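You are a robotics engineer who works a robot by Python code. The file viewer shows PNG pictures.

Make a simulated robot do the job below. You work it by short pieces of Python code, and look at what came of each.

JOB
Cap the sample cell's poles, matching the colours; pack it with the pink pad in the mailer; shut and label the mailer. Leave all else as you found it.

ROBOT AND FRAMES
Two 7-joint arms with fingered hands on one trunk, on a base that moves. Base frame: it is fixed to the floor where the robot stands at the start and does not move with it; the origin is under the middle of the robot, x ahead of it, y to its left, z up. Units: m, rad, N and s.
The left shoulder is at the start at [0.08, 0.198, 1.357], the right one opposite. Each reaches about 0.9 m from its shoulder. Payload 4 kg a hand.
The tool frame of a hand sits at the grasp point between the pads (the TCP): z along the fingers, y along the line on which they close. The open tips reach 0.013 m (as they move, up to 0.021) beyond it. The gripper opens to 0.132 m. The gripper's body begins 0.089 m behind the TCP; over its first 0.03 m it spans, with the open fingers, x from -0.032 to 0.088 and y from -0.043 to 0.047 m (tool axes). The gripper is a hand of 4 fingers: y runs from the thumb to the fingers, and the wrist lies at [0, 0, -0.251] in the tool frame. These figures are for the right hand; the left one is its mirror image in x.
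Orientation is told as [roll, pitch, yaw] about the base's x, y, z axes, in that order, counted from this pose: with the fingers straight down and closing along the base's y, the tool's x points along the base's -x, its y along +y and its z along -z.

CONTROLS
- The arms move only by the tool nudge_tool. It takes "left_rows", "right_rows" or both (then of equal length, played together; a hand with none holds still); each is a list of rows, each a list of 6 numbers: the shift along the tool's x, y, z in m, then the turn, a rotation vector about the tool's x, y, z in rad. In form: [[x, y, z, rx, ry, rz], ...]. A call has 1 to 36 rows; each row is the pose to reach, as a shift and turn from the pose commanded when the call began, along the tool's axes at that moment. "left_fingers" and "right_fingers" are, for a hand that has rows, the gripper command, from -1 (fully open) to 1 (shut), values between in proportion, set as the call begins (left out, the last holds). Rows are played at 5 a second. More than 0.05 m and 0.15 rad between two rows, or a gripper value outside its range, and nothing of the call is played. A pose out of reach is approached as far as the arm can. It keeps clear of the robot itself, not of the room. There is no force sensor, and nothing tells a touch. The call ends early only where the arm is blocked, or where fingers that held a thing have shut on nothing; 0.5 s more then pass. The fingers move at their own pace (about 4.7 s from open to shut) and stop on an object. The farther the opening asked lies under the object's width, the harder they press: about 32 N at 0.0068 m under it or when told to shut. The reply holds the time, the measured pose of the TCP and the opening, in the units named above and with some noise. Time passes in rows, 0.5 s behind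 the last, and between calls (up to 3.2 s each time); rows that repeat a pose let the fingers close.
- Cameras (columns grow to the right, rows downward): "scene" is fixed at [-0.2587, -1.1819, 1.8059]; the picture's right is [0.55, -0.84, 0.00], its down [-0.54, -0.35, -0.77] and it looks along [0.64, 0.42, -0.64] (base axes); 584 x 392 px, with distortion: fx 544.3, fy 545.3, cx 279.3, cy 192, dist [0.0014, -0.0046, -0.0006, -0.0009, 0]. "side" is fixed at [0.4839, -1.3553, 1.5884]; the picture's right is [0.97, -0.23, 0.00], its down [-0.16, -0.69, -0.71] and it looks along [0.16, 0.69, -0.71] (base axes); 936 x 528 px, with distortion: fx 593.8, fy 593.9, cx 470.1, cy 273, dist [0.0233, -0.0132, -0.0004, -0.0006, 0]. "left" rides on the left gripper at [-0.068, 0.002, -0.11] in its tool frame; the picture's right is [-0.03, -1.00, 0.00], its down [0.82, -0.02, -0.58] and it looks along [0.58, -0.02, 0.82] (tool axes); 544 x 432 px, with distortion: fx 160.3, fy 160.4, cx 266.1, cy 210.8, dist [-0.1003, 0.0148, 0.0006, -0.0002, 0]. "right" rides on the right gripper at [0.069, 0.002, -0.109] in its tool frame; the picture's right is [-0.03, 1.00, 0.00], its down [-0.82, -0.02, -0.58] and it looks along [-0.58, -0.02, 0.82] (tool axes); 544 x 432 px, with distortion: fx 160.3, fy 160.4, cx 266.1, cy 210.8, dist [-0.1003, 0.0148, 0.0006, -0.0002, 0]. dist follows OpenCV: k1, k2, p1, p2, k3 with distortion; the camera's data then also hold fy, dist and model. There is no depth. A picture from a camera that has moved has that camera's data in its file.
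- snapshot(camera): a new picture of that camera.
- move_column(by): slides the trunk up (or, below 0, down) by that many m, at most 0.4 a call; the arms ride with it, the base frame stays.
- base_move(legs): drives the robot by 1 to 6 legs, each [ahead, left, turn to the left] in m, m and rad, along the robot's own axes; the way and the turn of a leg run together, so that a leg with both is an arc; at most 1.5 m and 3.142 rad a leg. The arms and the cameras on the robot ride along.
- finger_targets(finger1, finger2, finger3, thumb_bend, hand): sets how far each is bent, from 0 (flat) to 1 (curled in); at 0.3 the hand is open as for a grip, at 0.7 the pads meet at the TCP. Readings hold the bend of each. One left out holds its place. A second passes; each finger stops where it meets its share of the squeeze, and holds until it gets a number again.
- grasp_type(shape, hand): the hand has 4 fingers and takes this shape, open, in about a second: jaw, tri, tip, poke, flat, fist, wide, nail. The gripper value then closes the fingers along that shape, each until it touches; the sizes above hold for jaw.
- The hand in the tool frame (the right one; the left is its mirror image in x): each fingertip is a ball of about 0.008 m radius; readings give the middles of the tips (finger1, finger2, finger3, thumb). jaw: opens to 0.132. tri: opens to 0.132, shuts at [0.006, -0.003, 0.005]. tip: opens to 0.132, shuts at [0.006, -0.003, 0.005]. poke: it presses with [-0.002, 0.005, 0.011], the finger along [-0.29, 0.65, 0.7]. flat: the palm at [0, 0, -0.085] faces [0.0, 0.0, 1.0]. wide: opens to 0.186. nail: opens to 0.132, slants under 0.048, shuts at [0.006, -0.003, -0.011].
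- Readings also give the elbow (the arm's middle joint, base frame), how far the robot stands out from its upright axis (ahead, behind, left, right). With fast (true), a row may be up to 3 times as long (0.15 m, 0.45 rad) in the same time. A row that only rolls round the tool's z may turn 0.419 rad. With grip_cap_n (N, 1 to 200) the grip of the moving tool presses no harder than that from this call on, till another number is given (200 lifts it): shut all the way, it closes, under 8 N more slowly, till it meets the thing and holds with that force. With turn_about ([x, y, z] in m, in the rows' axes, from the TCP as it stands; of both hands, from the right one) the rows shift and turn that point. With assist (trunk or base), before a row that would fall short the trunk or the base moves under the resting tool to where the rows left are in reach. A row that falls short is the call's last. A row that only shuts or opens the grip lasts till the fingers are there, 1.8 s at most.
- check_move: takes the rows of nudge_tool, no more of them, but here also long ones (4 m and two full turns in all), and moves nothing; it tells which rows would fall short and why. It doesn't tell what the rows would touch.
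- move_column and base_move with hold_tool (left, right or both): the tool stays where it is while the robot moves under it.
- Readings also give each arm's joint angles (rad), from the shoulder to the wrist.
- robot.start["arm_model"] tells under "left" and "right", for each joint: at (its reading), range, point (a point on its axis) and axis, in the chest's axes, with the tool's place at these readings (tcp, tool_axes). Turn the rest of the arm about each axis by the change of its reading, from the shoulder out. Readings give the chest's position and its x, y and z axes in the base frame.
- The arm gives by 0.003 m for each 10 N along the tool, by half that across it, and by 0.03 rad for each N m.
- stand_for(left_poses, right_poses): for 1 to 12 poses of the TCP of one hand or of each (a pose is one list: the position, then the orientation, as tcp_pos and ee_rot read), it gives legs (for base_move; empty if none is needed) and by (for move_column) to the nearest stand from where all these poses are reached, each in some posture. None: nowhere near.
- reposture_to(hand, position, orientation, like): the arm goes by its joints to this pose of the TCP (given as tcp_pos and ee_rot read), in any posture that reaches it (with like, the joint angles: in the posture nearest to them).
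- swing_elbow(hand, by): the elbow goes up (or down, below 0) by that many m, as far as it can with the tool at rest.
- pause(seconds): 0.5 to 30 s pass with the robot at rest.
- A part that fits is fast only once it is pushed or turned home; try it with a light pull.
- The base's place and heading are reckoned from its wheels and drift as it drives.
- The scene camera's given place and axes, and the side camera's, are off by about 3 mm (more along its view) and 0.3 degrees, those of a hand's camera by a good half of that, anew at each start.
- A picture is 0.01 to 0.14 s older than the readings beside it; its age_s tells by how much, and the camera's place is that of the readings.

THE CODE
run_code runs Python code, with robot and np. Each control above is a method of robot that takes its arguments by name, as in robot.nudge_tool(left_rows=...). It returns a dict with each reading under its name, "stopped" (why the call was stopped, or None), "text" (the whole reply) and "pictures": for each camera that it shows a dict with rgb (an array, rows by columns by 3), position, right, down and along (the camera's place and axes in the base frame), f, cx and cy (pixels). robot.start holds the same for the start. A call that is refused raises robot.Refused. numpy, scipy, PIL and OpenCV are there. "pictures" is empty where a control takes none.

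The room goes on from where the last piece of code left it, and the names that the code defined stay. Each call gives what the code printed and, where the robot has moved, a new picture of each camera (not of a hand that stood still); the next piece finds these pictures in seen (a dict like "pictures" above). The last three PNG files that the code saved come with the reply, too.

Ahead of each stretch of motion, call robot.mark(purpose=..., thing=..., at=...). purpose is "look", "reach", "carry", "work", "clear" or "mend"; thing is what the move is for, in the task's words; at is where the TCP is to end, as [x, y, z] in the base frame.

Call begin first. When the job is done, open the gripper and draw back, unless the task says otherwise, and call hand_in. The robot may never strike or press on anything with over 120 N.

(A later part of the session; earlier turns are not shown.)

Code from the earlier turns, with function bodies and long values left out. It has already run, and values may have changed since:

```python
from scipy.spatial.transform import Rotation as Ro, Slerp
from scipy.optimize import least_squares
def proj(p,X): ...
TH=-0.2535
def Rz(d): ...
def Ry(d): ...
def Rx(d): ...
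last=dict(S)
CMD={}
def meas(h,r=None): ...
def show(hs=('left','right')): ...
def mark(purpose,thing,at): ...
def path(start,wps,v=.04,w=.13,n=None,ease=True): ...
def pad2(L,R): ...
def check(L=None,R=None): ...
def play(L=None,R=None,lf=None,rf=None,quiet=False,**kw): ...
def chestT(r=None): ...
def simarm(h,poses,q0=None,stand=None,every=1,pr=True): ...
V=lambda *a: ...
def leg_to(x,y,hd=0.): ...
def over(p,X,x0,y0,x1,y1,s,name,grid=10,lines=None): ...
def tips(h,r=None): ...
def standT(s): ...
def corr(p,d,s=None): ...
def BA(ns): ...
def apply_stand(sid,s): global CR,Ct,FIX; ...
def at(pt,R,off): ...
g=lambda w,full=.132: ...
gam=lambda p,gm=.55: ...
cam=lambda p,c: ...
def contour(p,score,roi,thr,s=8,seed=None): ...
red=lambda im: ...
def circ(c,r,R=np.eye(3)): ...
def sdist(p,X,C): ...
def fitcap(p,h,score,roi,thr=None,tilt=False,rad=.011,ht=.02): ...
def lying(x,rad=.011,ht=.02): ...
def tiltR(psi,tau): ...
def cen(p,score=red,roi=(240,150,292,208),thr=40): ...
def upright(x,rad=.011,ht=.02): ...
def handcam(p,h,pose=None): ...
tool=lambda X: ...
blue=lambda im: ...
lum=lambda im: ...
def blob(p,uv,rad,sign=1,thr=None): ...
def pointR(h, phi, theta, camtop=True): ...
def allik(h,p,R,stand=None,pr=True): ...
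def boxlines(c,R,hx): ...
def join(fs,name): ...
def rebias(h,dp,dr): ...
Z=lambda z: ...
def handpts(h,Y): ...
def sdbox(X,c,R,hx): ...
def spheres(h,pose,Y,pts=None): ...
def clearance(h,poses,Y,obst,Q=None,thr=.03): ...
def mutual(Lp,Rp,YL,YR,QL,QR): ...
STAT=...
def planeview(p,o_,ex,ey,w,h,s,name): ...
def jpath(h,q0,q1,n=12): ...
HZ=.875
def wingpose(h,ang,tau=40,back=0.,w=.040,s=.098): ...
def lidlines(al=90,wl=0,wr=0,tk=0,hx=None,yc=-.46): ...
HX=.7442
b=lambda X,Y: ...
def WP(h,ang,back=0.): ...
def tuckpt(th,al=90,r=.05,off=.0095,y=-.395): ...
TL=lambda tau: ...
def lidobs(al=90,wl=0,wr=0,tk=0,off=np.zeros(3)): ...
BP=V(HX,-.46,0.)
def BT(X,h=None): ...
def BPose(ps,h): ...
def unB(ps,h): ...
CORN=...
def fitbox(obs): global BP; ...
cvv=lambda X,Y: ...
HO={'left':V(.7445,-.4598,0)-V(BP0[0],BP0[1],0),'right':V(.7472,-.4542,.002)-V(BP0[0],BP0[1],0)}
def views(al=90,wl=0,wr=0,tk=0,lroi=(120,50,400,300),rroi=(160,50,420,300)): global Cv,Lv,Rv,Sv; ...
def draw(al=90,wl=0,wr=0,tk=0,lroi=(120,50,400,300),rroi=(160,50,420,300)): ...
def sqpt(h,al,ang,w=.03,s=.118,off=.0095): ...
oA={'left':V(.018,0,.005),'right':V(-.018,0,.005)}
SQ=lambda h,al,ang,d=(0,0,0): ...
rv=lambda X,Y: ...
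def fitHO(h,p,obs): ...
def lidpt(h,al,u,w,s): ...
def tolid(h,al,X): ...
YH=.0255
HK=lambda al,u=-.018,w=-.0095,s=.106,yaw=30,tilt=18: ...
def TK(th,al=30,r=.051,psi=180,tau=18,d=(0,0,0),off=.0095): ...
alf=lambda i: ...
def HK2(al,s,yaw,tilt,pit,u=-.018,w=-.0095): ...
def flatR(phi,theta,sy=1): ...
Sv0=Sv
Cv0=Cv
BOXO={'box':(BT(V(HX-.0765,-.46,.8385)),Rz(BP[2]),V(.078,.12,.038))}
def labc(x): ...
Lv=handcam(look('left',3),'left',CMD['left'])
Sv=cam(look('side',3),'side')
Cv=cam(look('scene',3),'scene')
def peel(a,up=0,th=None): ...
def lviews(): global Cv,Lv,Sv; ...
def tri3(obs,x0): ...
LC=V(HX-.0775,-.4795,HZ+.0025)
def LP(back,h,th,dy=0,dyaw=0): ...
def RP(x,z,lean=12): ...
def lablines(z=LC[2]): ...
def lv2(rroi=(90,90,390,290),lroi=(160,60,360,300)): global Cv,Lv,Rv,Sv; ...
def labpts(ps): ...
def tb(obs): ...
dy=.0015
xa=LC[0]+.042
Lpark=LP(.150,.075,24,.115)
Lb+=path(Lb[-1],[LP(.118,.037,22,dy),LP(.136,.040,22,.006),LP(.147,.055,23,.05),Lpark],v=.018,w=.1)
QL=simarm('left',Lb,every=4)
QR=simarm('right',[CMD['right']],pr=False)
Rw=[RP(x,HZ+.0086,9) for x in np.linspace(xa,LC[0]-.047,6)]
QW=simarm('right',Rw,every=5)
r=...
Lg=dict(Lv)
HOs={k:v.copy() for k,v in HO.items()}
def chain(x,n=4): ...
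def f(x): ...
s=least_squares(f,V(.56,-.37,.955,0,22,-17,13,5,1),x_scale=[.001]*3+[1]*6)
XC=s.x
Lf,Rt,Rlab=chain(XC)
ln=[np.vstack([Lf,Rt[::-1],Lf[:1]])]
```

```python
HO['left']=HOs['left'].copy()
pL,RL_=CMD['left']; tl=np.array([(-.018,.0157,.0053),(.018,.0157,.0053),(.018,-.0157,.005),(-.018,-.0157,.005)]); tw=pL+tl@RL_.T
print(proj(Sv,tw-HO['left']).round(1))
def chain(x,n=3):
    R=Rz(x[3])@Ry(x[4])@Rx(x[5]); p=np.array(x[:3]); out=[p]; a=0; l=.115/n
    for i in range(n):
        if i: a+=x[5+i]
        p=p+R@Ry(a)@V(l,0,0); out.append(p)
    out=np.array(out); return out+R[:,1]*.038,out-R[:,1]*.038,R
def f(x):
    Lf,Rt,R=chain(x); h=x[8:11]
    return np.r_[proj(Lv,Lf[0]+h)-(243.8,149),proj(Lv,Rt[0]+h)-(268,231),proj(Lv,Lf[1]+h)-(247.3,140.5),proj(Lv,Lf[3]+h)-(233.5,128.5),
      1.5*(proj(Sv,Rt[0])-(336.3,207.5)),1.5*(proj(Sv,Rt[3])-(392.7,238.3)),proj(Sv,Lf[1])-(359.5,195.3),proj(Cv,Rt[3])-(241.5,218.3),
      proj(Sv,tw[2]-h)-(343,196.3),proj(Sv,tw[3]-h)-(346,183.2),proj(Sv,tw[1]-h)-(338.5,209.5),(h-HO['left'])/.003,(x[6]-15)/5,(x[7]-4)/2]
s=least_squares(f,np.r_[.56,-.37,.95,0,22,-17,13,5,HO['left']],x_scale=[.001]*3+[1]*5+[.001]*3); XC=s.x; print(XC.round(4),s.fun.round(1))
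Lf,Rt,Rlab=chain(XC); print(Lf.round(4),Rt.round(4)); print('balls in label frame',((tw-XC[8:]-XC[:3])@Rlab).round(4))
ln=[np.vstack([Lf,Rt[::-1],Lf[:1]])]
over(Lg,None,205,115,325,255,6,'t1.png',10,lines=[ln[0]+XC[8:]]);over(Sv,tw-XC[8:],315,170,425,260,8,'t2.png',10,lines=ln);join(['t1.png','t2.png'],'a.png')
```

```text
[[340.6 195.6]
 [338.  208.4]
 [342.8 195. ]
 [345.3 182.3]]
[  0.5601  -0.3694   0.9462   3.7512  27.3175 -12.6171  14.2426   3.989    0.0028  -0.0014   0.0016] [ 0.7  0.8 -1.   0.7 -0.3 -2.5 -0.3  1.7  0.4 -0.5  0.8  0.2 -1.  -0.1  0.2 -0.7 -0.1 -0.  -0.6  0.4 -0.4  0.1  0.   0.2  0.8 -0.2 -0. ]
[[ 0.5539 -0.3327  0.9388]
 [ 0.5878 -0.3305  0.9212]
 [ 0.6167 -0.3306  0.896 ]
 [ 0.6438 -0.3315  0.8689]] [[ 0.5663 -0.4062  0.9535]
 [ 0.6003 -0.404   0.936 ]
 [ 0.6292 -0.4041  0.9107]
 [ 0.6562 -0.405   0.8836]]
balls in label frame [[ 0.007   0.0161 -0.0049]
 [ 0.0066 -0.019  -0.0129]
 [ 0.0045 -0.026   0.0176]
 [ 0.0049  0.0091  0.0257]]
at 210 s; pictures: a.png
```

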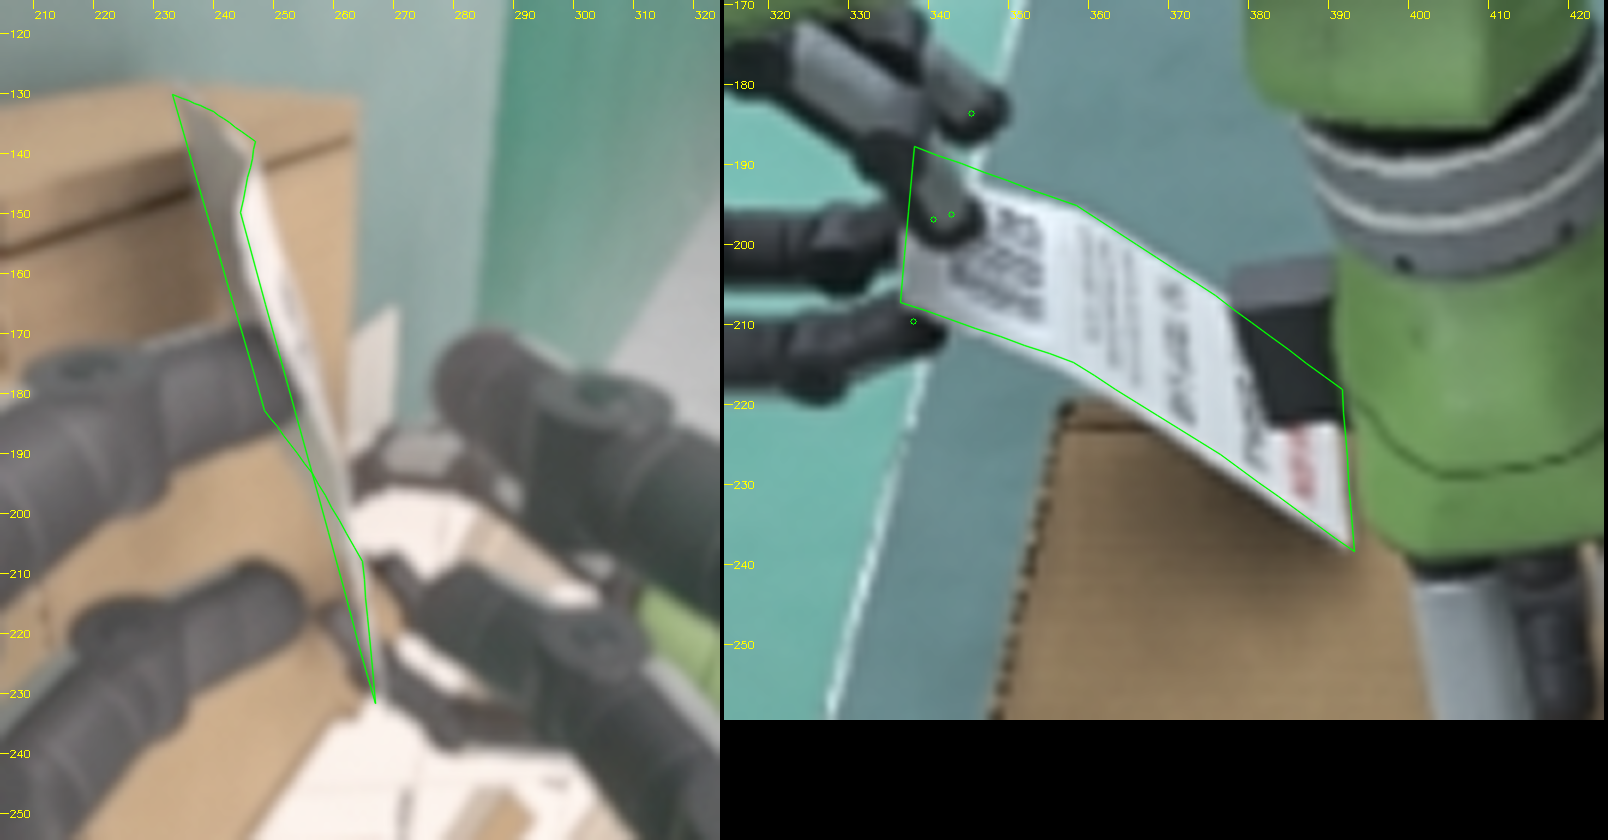

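```python
Orel=RL_.T@(XC[:3]+XC[8:]-pL); Rrel=RL_.T@Rlab
def LQ(back,h,pit,dy=0,dyaw=0,droll=0):
    Rd=Rz(BP[2]+dyaw)@Ry(pit)@Rx(droll); R=Rd@Rrel.T; R=Ro.from_matrix(R).as_matrix()
    return at(BT(V(LC[0]+.0575-back,LC[1]+dy,LC[2]+h),'left'),R,Orel)
o_now=(XC[:3]+XC[8:]-HO['left']-V(BP[0],BP[1],0))@Rz(BP[2])+V(HX,-.46,0)-LC; print(o_now)
l1=LQ(.0575-o_now[0],o_now[2]+.012,23,o_now[1])
Lb=path(CMD['left'],[l1],n=7)
xa=LC[0]+.028
Rh=RP(LC[0]+.04,HZ+.075,9)
Rb=path(CMD['right'],[(CMD['right'][0]+V(0,0,.015),CMD['right'][1]),Rh],n=7)
L2=[LQ(.0955,.074,22),LQ(.107,.034,24),LQ(.135,.036,24)]
QL=simarm('left',Lb+L2,every=6); QR=simarm('right',Rb+[RP(xa,HZ+.006,7)],every=6)
mutual(L2[:1],[Rh],.016,YH,QL[-3:-2],QR[-2:-1]); mutual(L2[1:],[RP(xa,HZ+.006,7)],.016,YH,QL[-2:],QR[-1:])
BOXO={'box':(BT(V(HX-.0765,-.46,.8385)),Rz(BP[2]),V(.078,.12,.038))}; clearance('left',L2,.016,BOXO,QL[-3:])
mark('mend','label',l1[0])
r=play(Lb,Rb); lv2(rroi=(100,100,400,310))
```

```text
[-0.0974  0.1134  0.0711]
0 e0.000 [-1.35 -0.91  0.89  1.41  1.48  1.6   1.18] elb [ 0.27 -0.1   1.15] wr [ 0.34 -0.38  1.06]
6 e0.000 [-1.38 -0.96  0.9   1.41  1.42  1.55  1.04] elb [ 0.27 -0.09  1.15] wr [ 0.33 -0.37  1.05]
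9 e0.000 [-1.37 -0.46  0.76  1.02  1.44  1.53  1.07] elb [ 0.3  -0.2   1.12] wr [ 0.35 -0.49  1.01]
0 e0.000 [-0.28 -0.18  0.86  1.01  2.51  1.86 -1.93] elb [ 0.39 -0.56  1.15] wr [ 0.69 -0.48  1.15]
6 e0.000 [-0.29 -0.27  1.03  1.08  2.39  2.08 -2.01] elb [ 0.39 -0.56  1.16] wr [ 0.68 -0.48  1.21]
7 e0.000 [-0.29 -0.23  0.87  1.03  2.5   1.89 -1.9 ] elb [ 0.38 -0.57  1.14] wr [ 0.68 -0.48  1.14]
mutual (0.024, 0, 'wrist', 'forearm')
mutual (0.029, 0, 'wrist', 'forearm')
left {'box': (0.0056, 1, 'mid')}
t 212.1 stopped None
left [ 0.5641 -0.3748  0.9635] rpy [-69.8 -11.7  84.7] err [-0.0018  0.0008 -0.0016] [ 0.  -0.2 -0.3] w 0.0158 q [-1.39 -0.96  0.88  1.43  1.41  1.56  1.04] elb [ 0.276 -0.086  1.154]
right [ 0.718  -0.479   0.9587] rpy [   0.3    8.9 -179.3] err [-0.0006 -0.0028 -0.001 ] [-0.3  0.1 -0.1] w 0.0354 q [-0.29 -0.27  1.04  1.08  2.38  2.1  -2.01] elb [ 0.39  -0.566  1.163]
Traceback (most recent call last):
  File "code111", line 16, in <module>
    r=play(Lb,Rb); lv2(rroi=(100,100,400,310))
                   ~~~^^^^^^^^^^^^^^^^^^^^^^^^
  File "code100", line 11, in lv2
    Lv=handcam(look('left',3),'left',CMD['left']);Rv=handcam(look('right',3),'right',CMD['right']);Sv=cam(look('side',3),'side');Cv=cam(look('scene',3),'scene')
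                                                                                                          ~~~~^^^^^^^^^^
  File "code9", line 16, in look
    return picT(p,c in('scene','side'))
  File "code9", line 9, in picT
    q=dict(p); q['position']=R@p['position']+t
                             ~^~~~~~~~~~~~~~
ValueError: matmul: Input operand 1 has a mismatch in its core dimension 0, with gufunc signature (n?,k),(k,m?)->(n?,m?) (size 3 is different from 4)
at 212 s; pictures: scene, right, left, side
```

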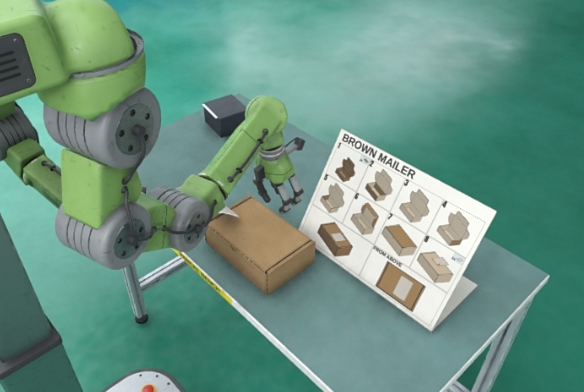

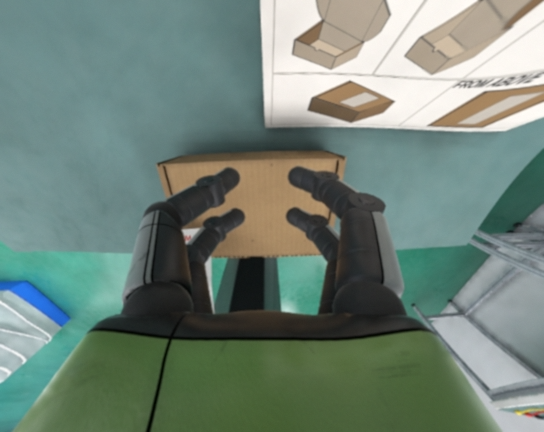

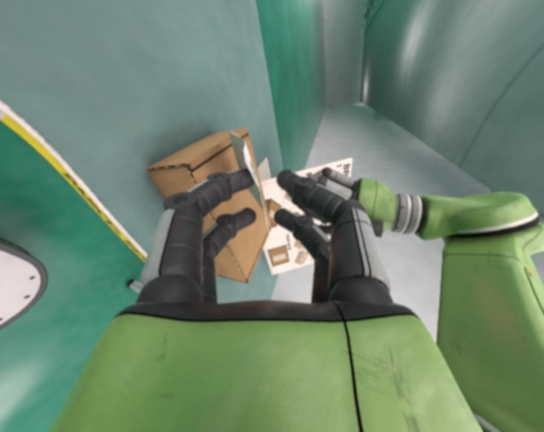

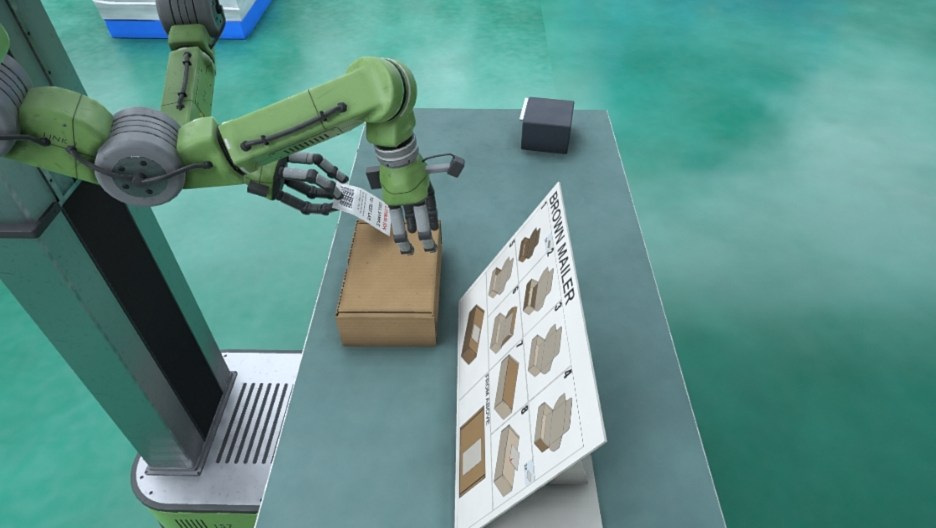

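```python
Rt=Ro.from_euler('z',TH).as_matrix(); print(np.degrees(TH))
lv2(rroi=(100,100,400,310)); print(np.abs(Sv['position']-Sv0['position']).max(),np.abs(Sv['along']-Sv0['along']).max())
def labnow(a1=14.5,a2=4):
    p,R=meas('left'); Rl_=R@Rrel; e=Ro.from_matrix(Rl_).as_euler('ZYX',degrees=True); A,B,_=chain(np.r_[p+R@Orel,e,a1,a2]); return np.vstack([A,B[::-1],A[:1]])
ln=labnow(); print((ln-XC[8:]).round(4))
over(Lv,None,205,115,325,255,6,'t1.png',10,lines=[ln]);over(Sv,None,315,165,425,260,8,'t2.png',10,lines=[ln-XC[8:]]);join(['t1.png','t2.png'],'c.png')
```

```text
-14.524480106566369
0.0 0.0
[[ 0.558  -0.3307  0.9566]
 [ 0.5933 -0.3304  0.9417]
 [ 0.6238 -0.3302  0.9185]
 [ 0.6526 -0.3299  0.8931]
 [ 0.6532 -0.4059  0.8931]
 [ 0.6244 -0.4062  0.9184]
 [ 0.5939 -0.4064  0.9417]
 [ 0.5586 -0.4067  0.9565]
 [ 0.558  -0.3307  0.9566]]
at 212 s; pictures: a.png, b.png, c.png
```

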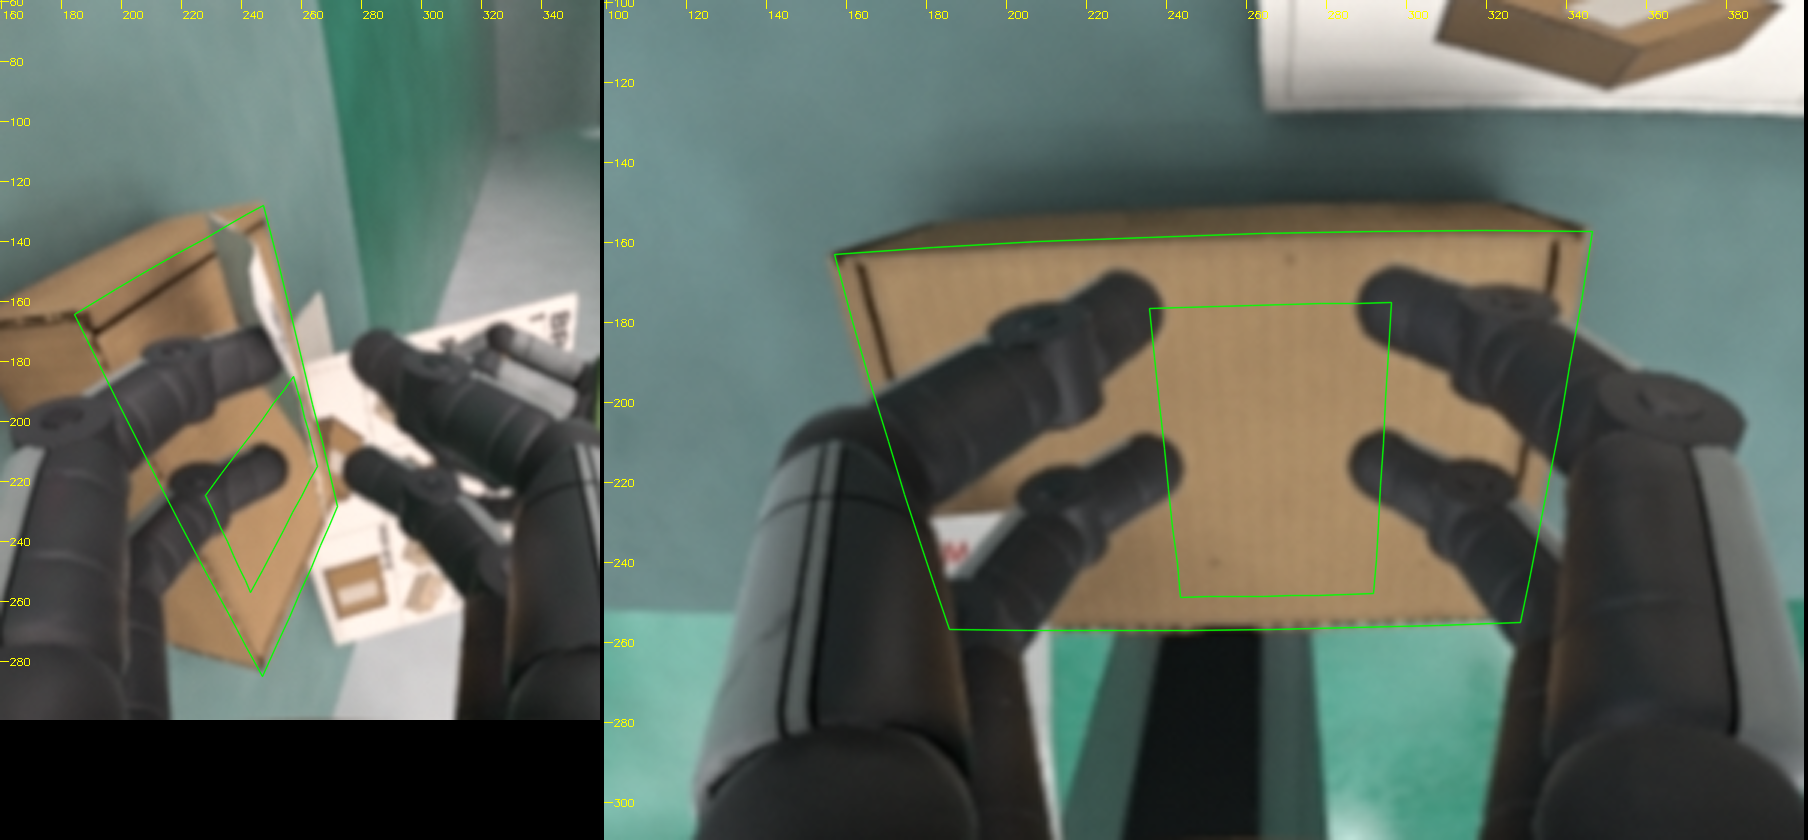

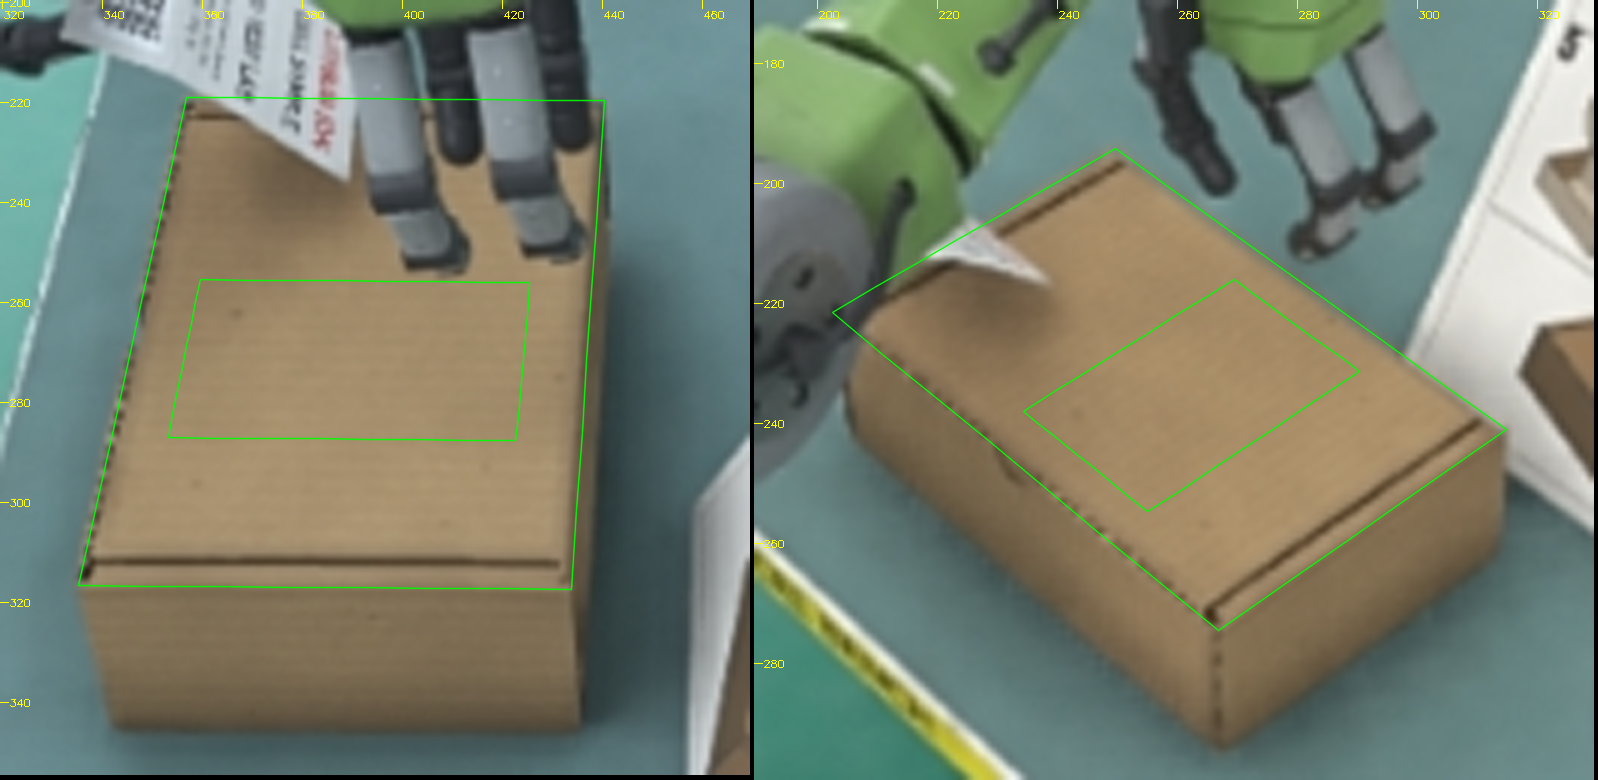

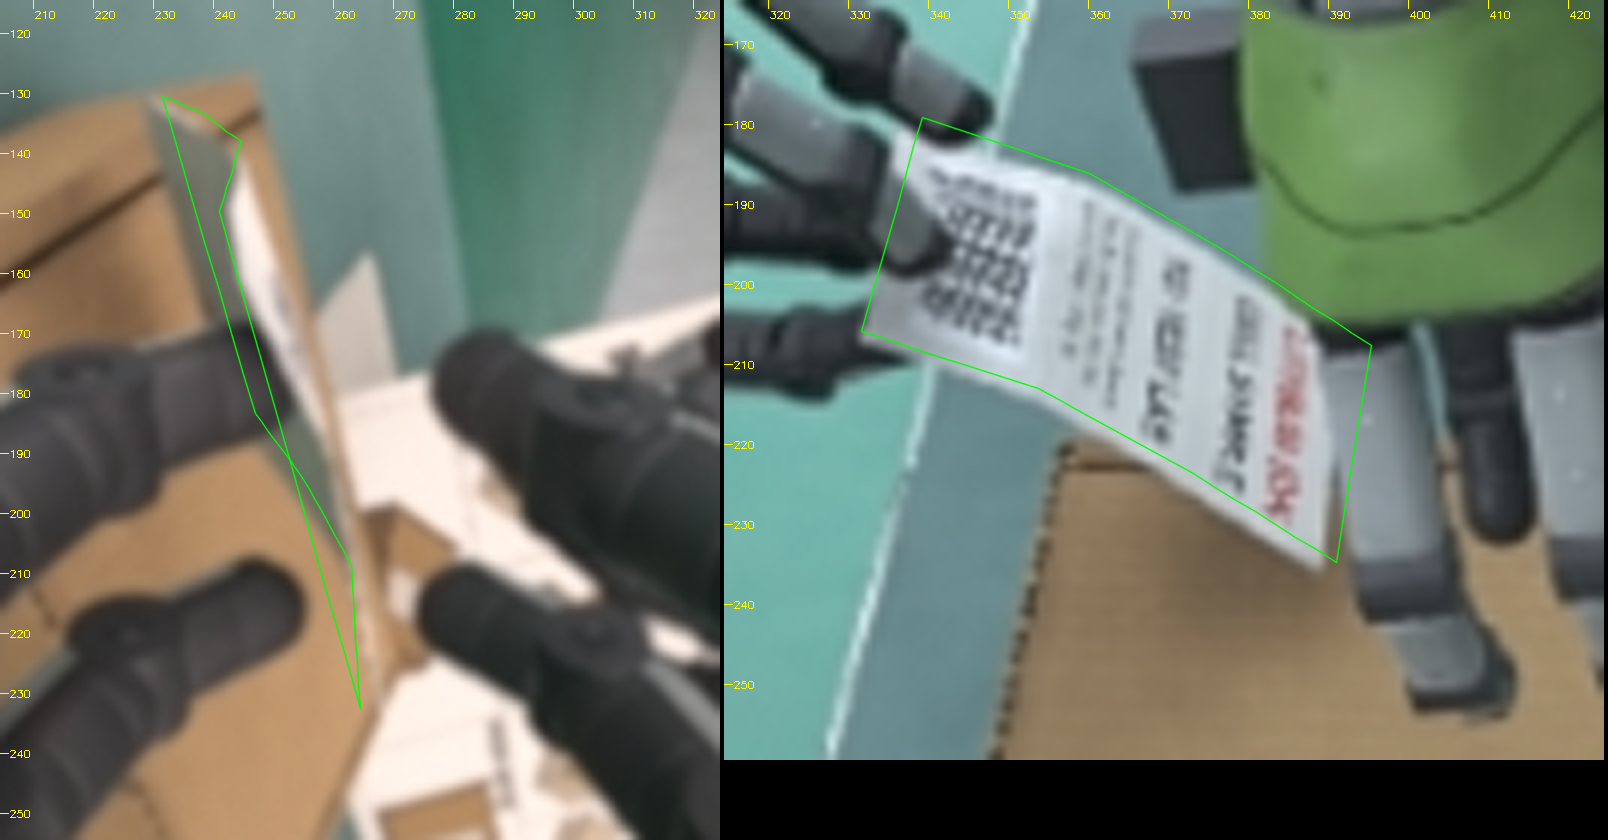

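```python
hov=LQ(.094,.078,22)
Lb=path(CMD['left'],[LQ(.105,.085,22.5,.04),hov],v=.02,w=.1)
QL=simarm('left',Lb,every=4); QR=simarm('right',[CMD['right']],pr=False); mutual(Lb,[CMD['right']],.016,YH,QL,QR)
r=check(Lb,None)
if 'every row is in reach' in r['text']:
    mark('mend','label',hov[0])
    r=play(Lb,None); lv2(rroi=(140,130,380,320))
    ln=labnow(17,4)
    over(Lv,None,205,115,325,255,6,'t1.png',10,lines=[ln]);over(Sv,None,345,220,440,300,8,'t2.png',10,lines=[ln-XC[8:]]);over(Cv,None,235,195,305,250,8,'t3.png',10);join(['t1.png','t2.png','t3.png'],'c.png')
```

```text
0 e0.000 [-1.35 -0.93  0.89  1.41  1.43  1.53  1.02] elb [ 0.27 -0.09  1.15] wr [ 0.34 -0.38  1.05]
4 e0.000 [-1.24 -0.71  0.88  1.25  1.47  1.42  0.97] elb [ 0.28 -0.15  1.13] wr [ 0.38 -0.44  1.05]
8 e0.000 [-1.25 -0.5   0.83  1.08  1.46  1.43  0.98] elb [ 0.3  -0.2   1.12] wr [ 0.39 -0.49  1.04]
mutual (0.019, 8, 'wrist', 'forearm')
9 rows: every row is in reach
left fingertips at the last pose, as now bent (base frame): [[0.489, -0.605, 0.947], [0.478, -0.638, 0.94], [0.485, -0.647, 0.969], [0.497, -0.614, 0.977]]
t 214.6 stopped None
left [ 0.6276 -0.4844  0.9599] rpy [-70.6 -11.6  85.2] err [-0.0006  0.0038 -0.0002] [-0.1  0.1 -0. ] w 0.0156 q [-1.25 -0.52  0.83  1.11  1.46  1.43  0.98] elb [ 0.296 -0.202  1.124]
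at 215 s; pictures: scene, left, side, a.png, b.png
```

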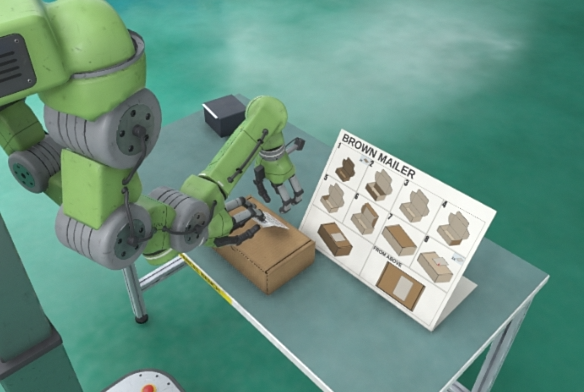

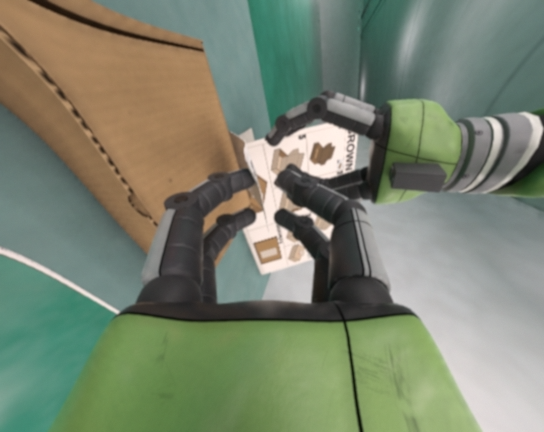

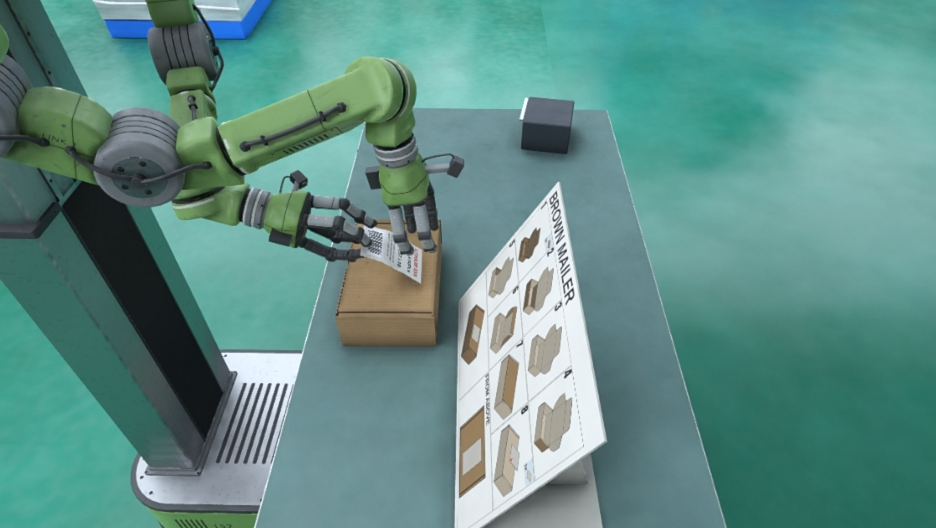

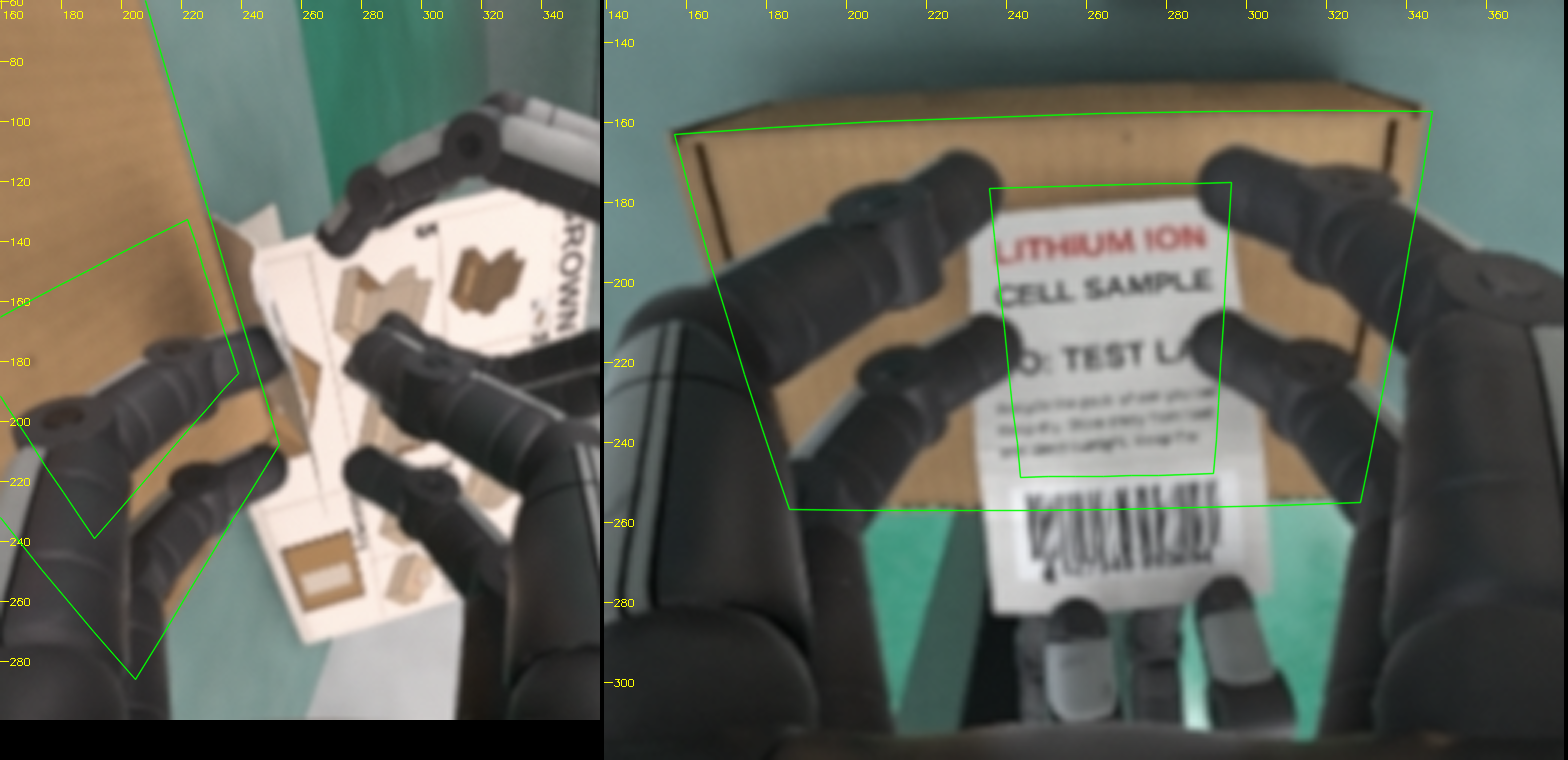

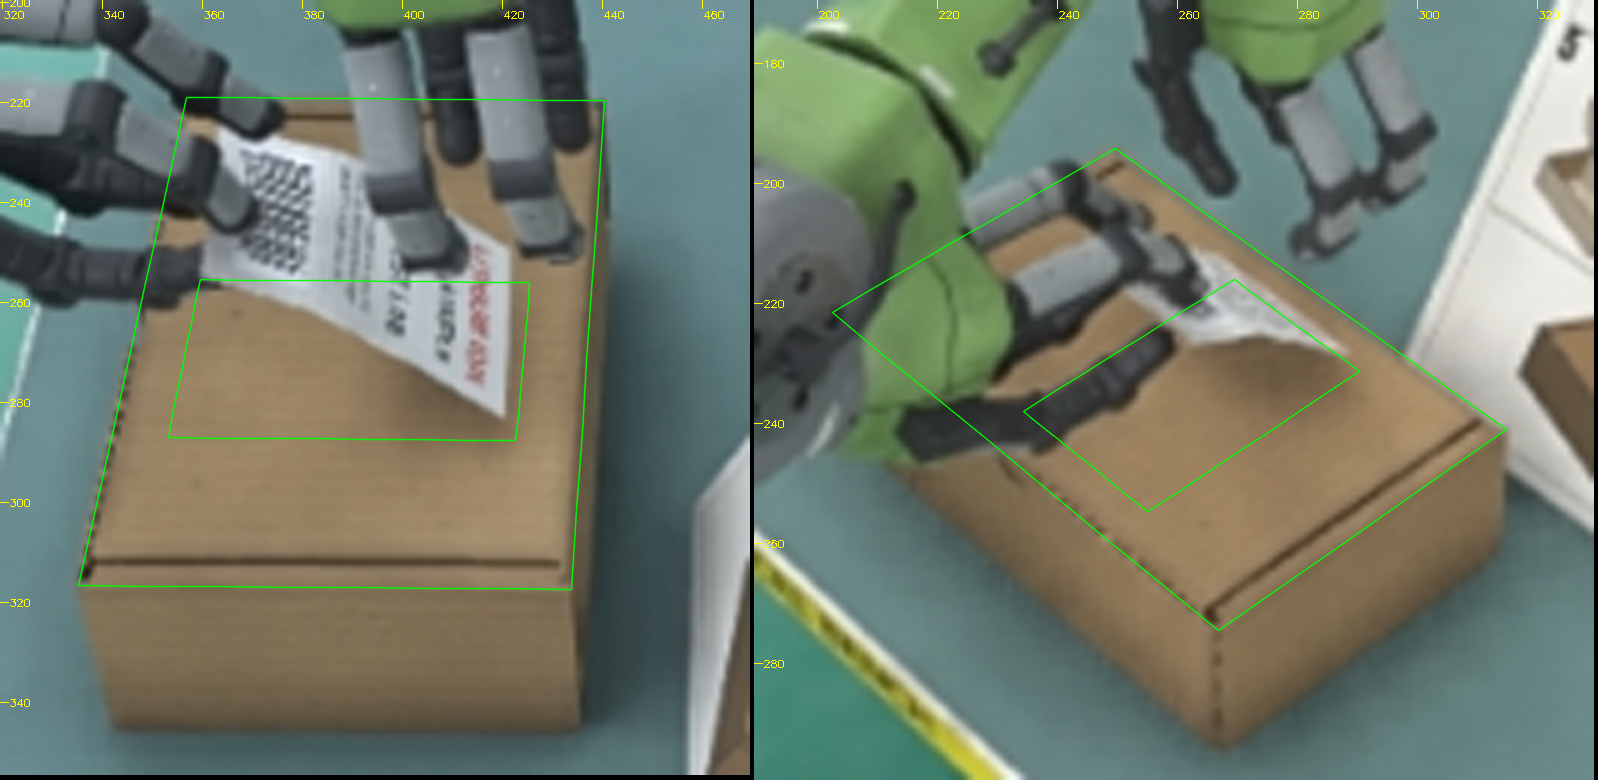

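```python
fitHO('right',Rv,[('BLt',(155.5,162.5)),('BRt',(344.5,157.0))])
def dline(p,h,A,B,uv):
    a,b=proj(p,BT(A,h)),proj(p,BT(B,h)); d=(b-a)/np.linalg.norm(b-a); v=np.array(uv)-a; return d[0]*v[1]-d[1]*v[0]
def f(x):
    A,B,R=chain(x)
    return np.r_[proj(Rv,BT(A[0],'right'))-(236.3,283.3),proj(Rv,BT(B[0],'right'))-(307.3,279.5),dline(Rv,'right',A[3],B[3],(240,181.8)),dline(Rv,'right',A[3],B[3],(288,178.7)),dline(Rv,'right',A[2],A[3],(230.3,195)),dline(Rv,'right',B[2],B[3],(298.5,200)),
      proj(Sv,BT(B[3]))-(420.3,284),proj(Sv,BT(A[3]))-(421.7,249),proj(Sv,BT(A[0]))-(363,225.5),proj(Cv,BT(B[3]))-(288.5,228.3),proj(Cv,BT(B[0]))-(261.5,227.3),(x[6]-17)/3,(x[7]-4)/2]
s=least_squares(f,np.r_[LC+V(-.037,0,.078),0,22,0,17,4],x_scale=[.001]*3+[1]*5); XD=s.x; print((XD[:3]-LC).round(4),XD[3:].round(1),s.fun.round(1))
A_,B_,Rl2=chain(XD); print((A_-LC).round(4),(B_-LC).round(4))
pm,Rm=meas('left'); Rw_=Rz(BP[2])@Rl2; Ow=BT(XD[:3],'left')
print('rel old',Orel.round(4),'new(cmd)',(CMD['left'][1].T@(Ow-CMD['left'][0])).round(4),np.degrees(Ro.from_matrix(Rrel.T@CMD['left'][1].T@Rw_).as_rotvec()).round(1))
print('balls',((tips('left')-Ow)@Rw_).round(4))
ln=np.vstack([A_,B_[::-1],A_[:1]])
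over(Rv,None,210,160,330,300,5,'t1.png',10,lines=[BT(ln,'right')]);over(Sv,None,345,215,440,300,8,'t2.png',10,lines=[BT(ln)]);join(['t1.png','t2.png'],'a.png')
```

```text
right [0.0028 0.0064 0.0015] [-0.1  0.2  0.1 -0.2 -0.2]
[-0.0391 -0.0064  0.0784] [ 3.6 23.2  2.3 15.9  3.8] [ 0.6 -0.1 -1.6 -1.6 -1.3 -0.6 -1.7  0.1  0.7 -1.6  0.1  0.7 -0.3 -2.7  1.2 -0.1  1.2  0.8 -0.4 -0.1]
[[-0.0409  0.0315  0.0798]
 [-0.0057  0.0337  0.0647]
 [ 0.024   0.036   0.0406]
 [ 0.052   0.0382  0.0145]] [[-0.0373 -0.0443  0.077 ]
 [-0.0022 -0.0422  0.0619]
 [ 0.0275 -0.0399  0.0378]
 [ 0.0555 -0.0376  0.0117]]
rel old [-0.0033  0.007  -0.0011] new(cmd) [ 0.0031  0.0059 -0.0035] [0.9 1.3 3.3]
balls [[ 0.0107  0.0259 -0.0052]
 [ 0.0086 -0.009  -0.0127]
 [ 0.0054 -0.0151  0.0182]
 [ 0.0072  0.0192  0.0259]]
at 215 s; pictures: a.png
```

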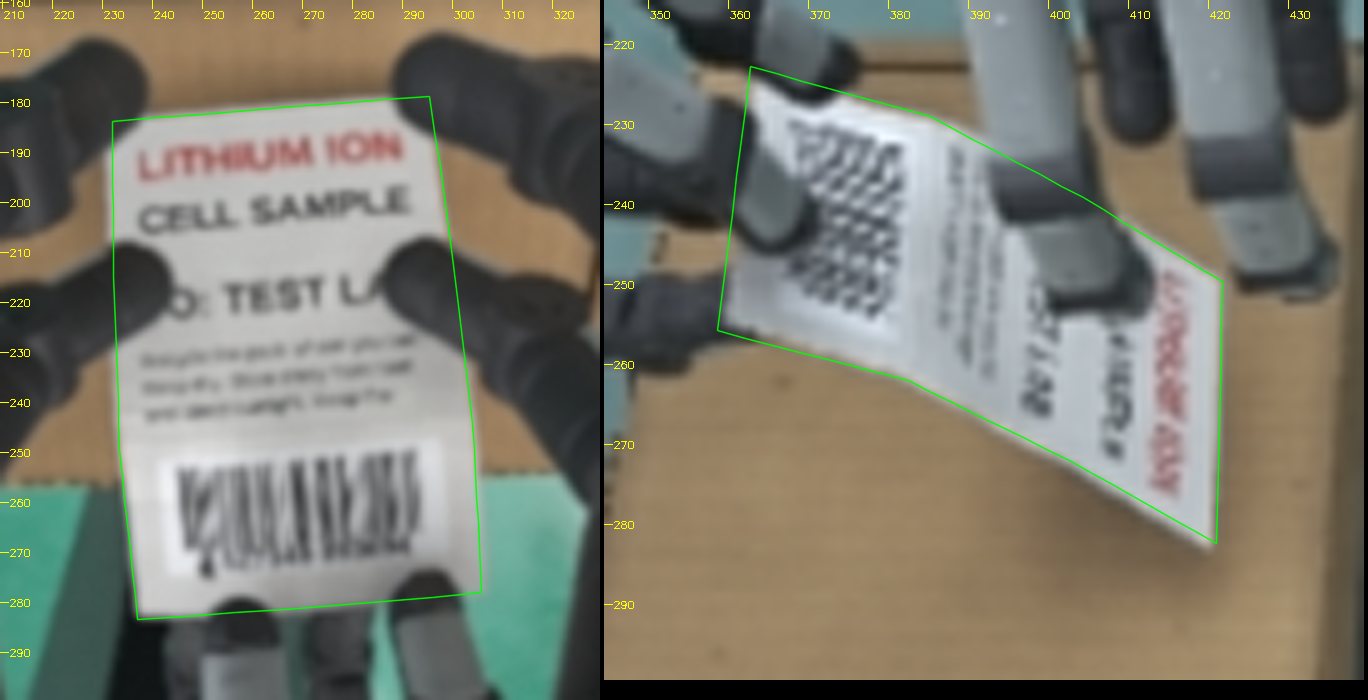

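```python
Orel=CMD['left'][1].T@(Ow-CMD['left'][0]); Rrel=CMD['left'][1].T@Rw_
dy=.0015
Lb=[LQ(.0955,.0765,23,-.004,2.3,1.5),LQ(.0938,.073,23,-.0005,.9,.6),LQ(.093,.068,23,dy,.3,.3),LQ(.0955,.062,23,dy,.3,.3),LQ(.100,.054,23,dy,.3,.3),LQ(.1042,.046,23.3,dy,.3,.3),LQ(.1068,.039,23.7,dy,.3,.3),LQ(.1075,.0352,24,dy,.3,.3),LQ(.1075,.034,24,dy,.3,.3)]
HO['right'][1]=.005
xa=LC[0]+.030
Rb=[CMD['right']]*4+[RP(x,HZ+z,8) for x,z in zip(np.linspace(LC[0]+.039,xa,5),(.07,.058,.044,.031,.021))]+[RP(xa,HZ+z,8) for z in(.015,.011,.008,.006,.005)]
QL=simarm('left',Lb,pr=False);QR=simarm('right',Rb,pr=False); mutual(Lb,Rb,.016,YH,QL,QR); clearance('left',Lb,.016,BOXO,QL,.1)
r=check(Lb,Rb)
if 'every row is in reach' in r['text']:
    mark('mend','label',Lb[-1][0])
    r=play(Lb,Rb); print(tips('right'),CMD['right'][0]+CMD['right'][1]@oA['right']); lv2(rroi=(120,130,400,320),lroi=(180,100,320,260))
```

```text
mutual (0.025, 0, 'wrist', 'forearm')
left {'box': (0.0048, 8, 'mid')}
14 rows: every row is in reach
left fingertips at the last pose, as now bent (base frame): [[0.481, -0.595, 0.902], [0.468, -0.628, 0.896], [0.476, -0.637, 0.924], [0.489, -0.604, 0.932]]
right fingertips at the last pose, as now bent (base frame): [[0.576, -0.665, 0.887], [0.541, -0.657, 0.881], [0.554, -0.607, 0.881], [0.589, -0.616, 0.887]]
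t 217.8 stopped None
left [ 0.6174 -0.4793  0.9148] rpy [-70.5  -9.9  82.4] err [ 0.0001  0.0012 -0.0007] [-0.  -0.4 -0.3] w 0.0155 q [-1.26 -0.5   0.72  1.07  1.44  1.33  1.17] elb [ 0.293 -0.192  1.111]
right [ 0.7081 -0.4772  0.8921] rpy [  -0.1    7.8 -179.4] err [-0.0008 -0.0018  0.0032] [ 0.1  0.2 -0.2] w 0.0355 q [-0.3  -0.24  0.87  1.06  2.5   1.9  -1.89] elb [ 0.381 -0.566  1.139]
[[ 0.7267 -0.5017  0.8898]
 [ 0.691  -0.5034  0.885 ]
 [ 0.6904 -0.4511  0.8843]
 [ 0.7272 -0.4514  0.8896]] [ 0.6918 -0.4756  0.8815]
at 218 s; pictures: scene, right, left, side, a.png, b.png
```

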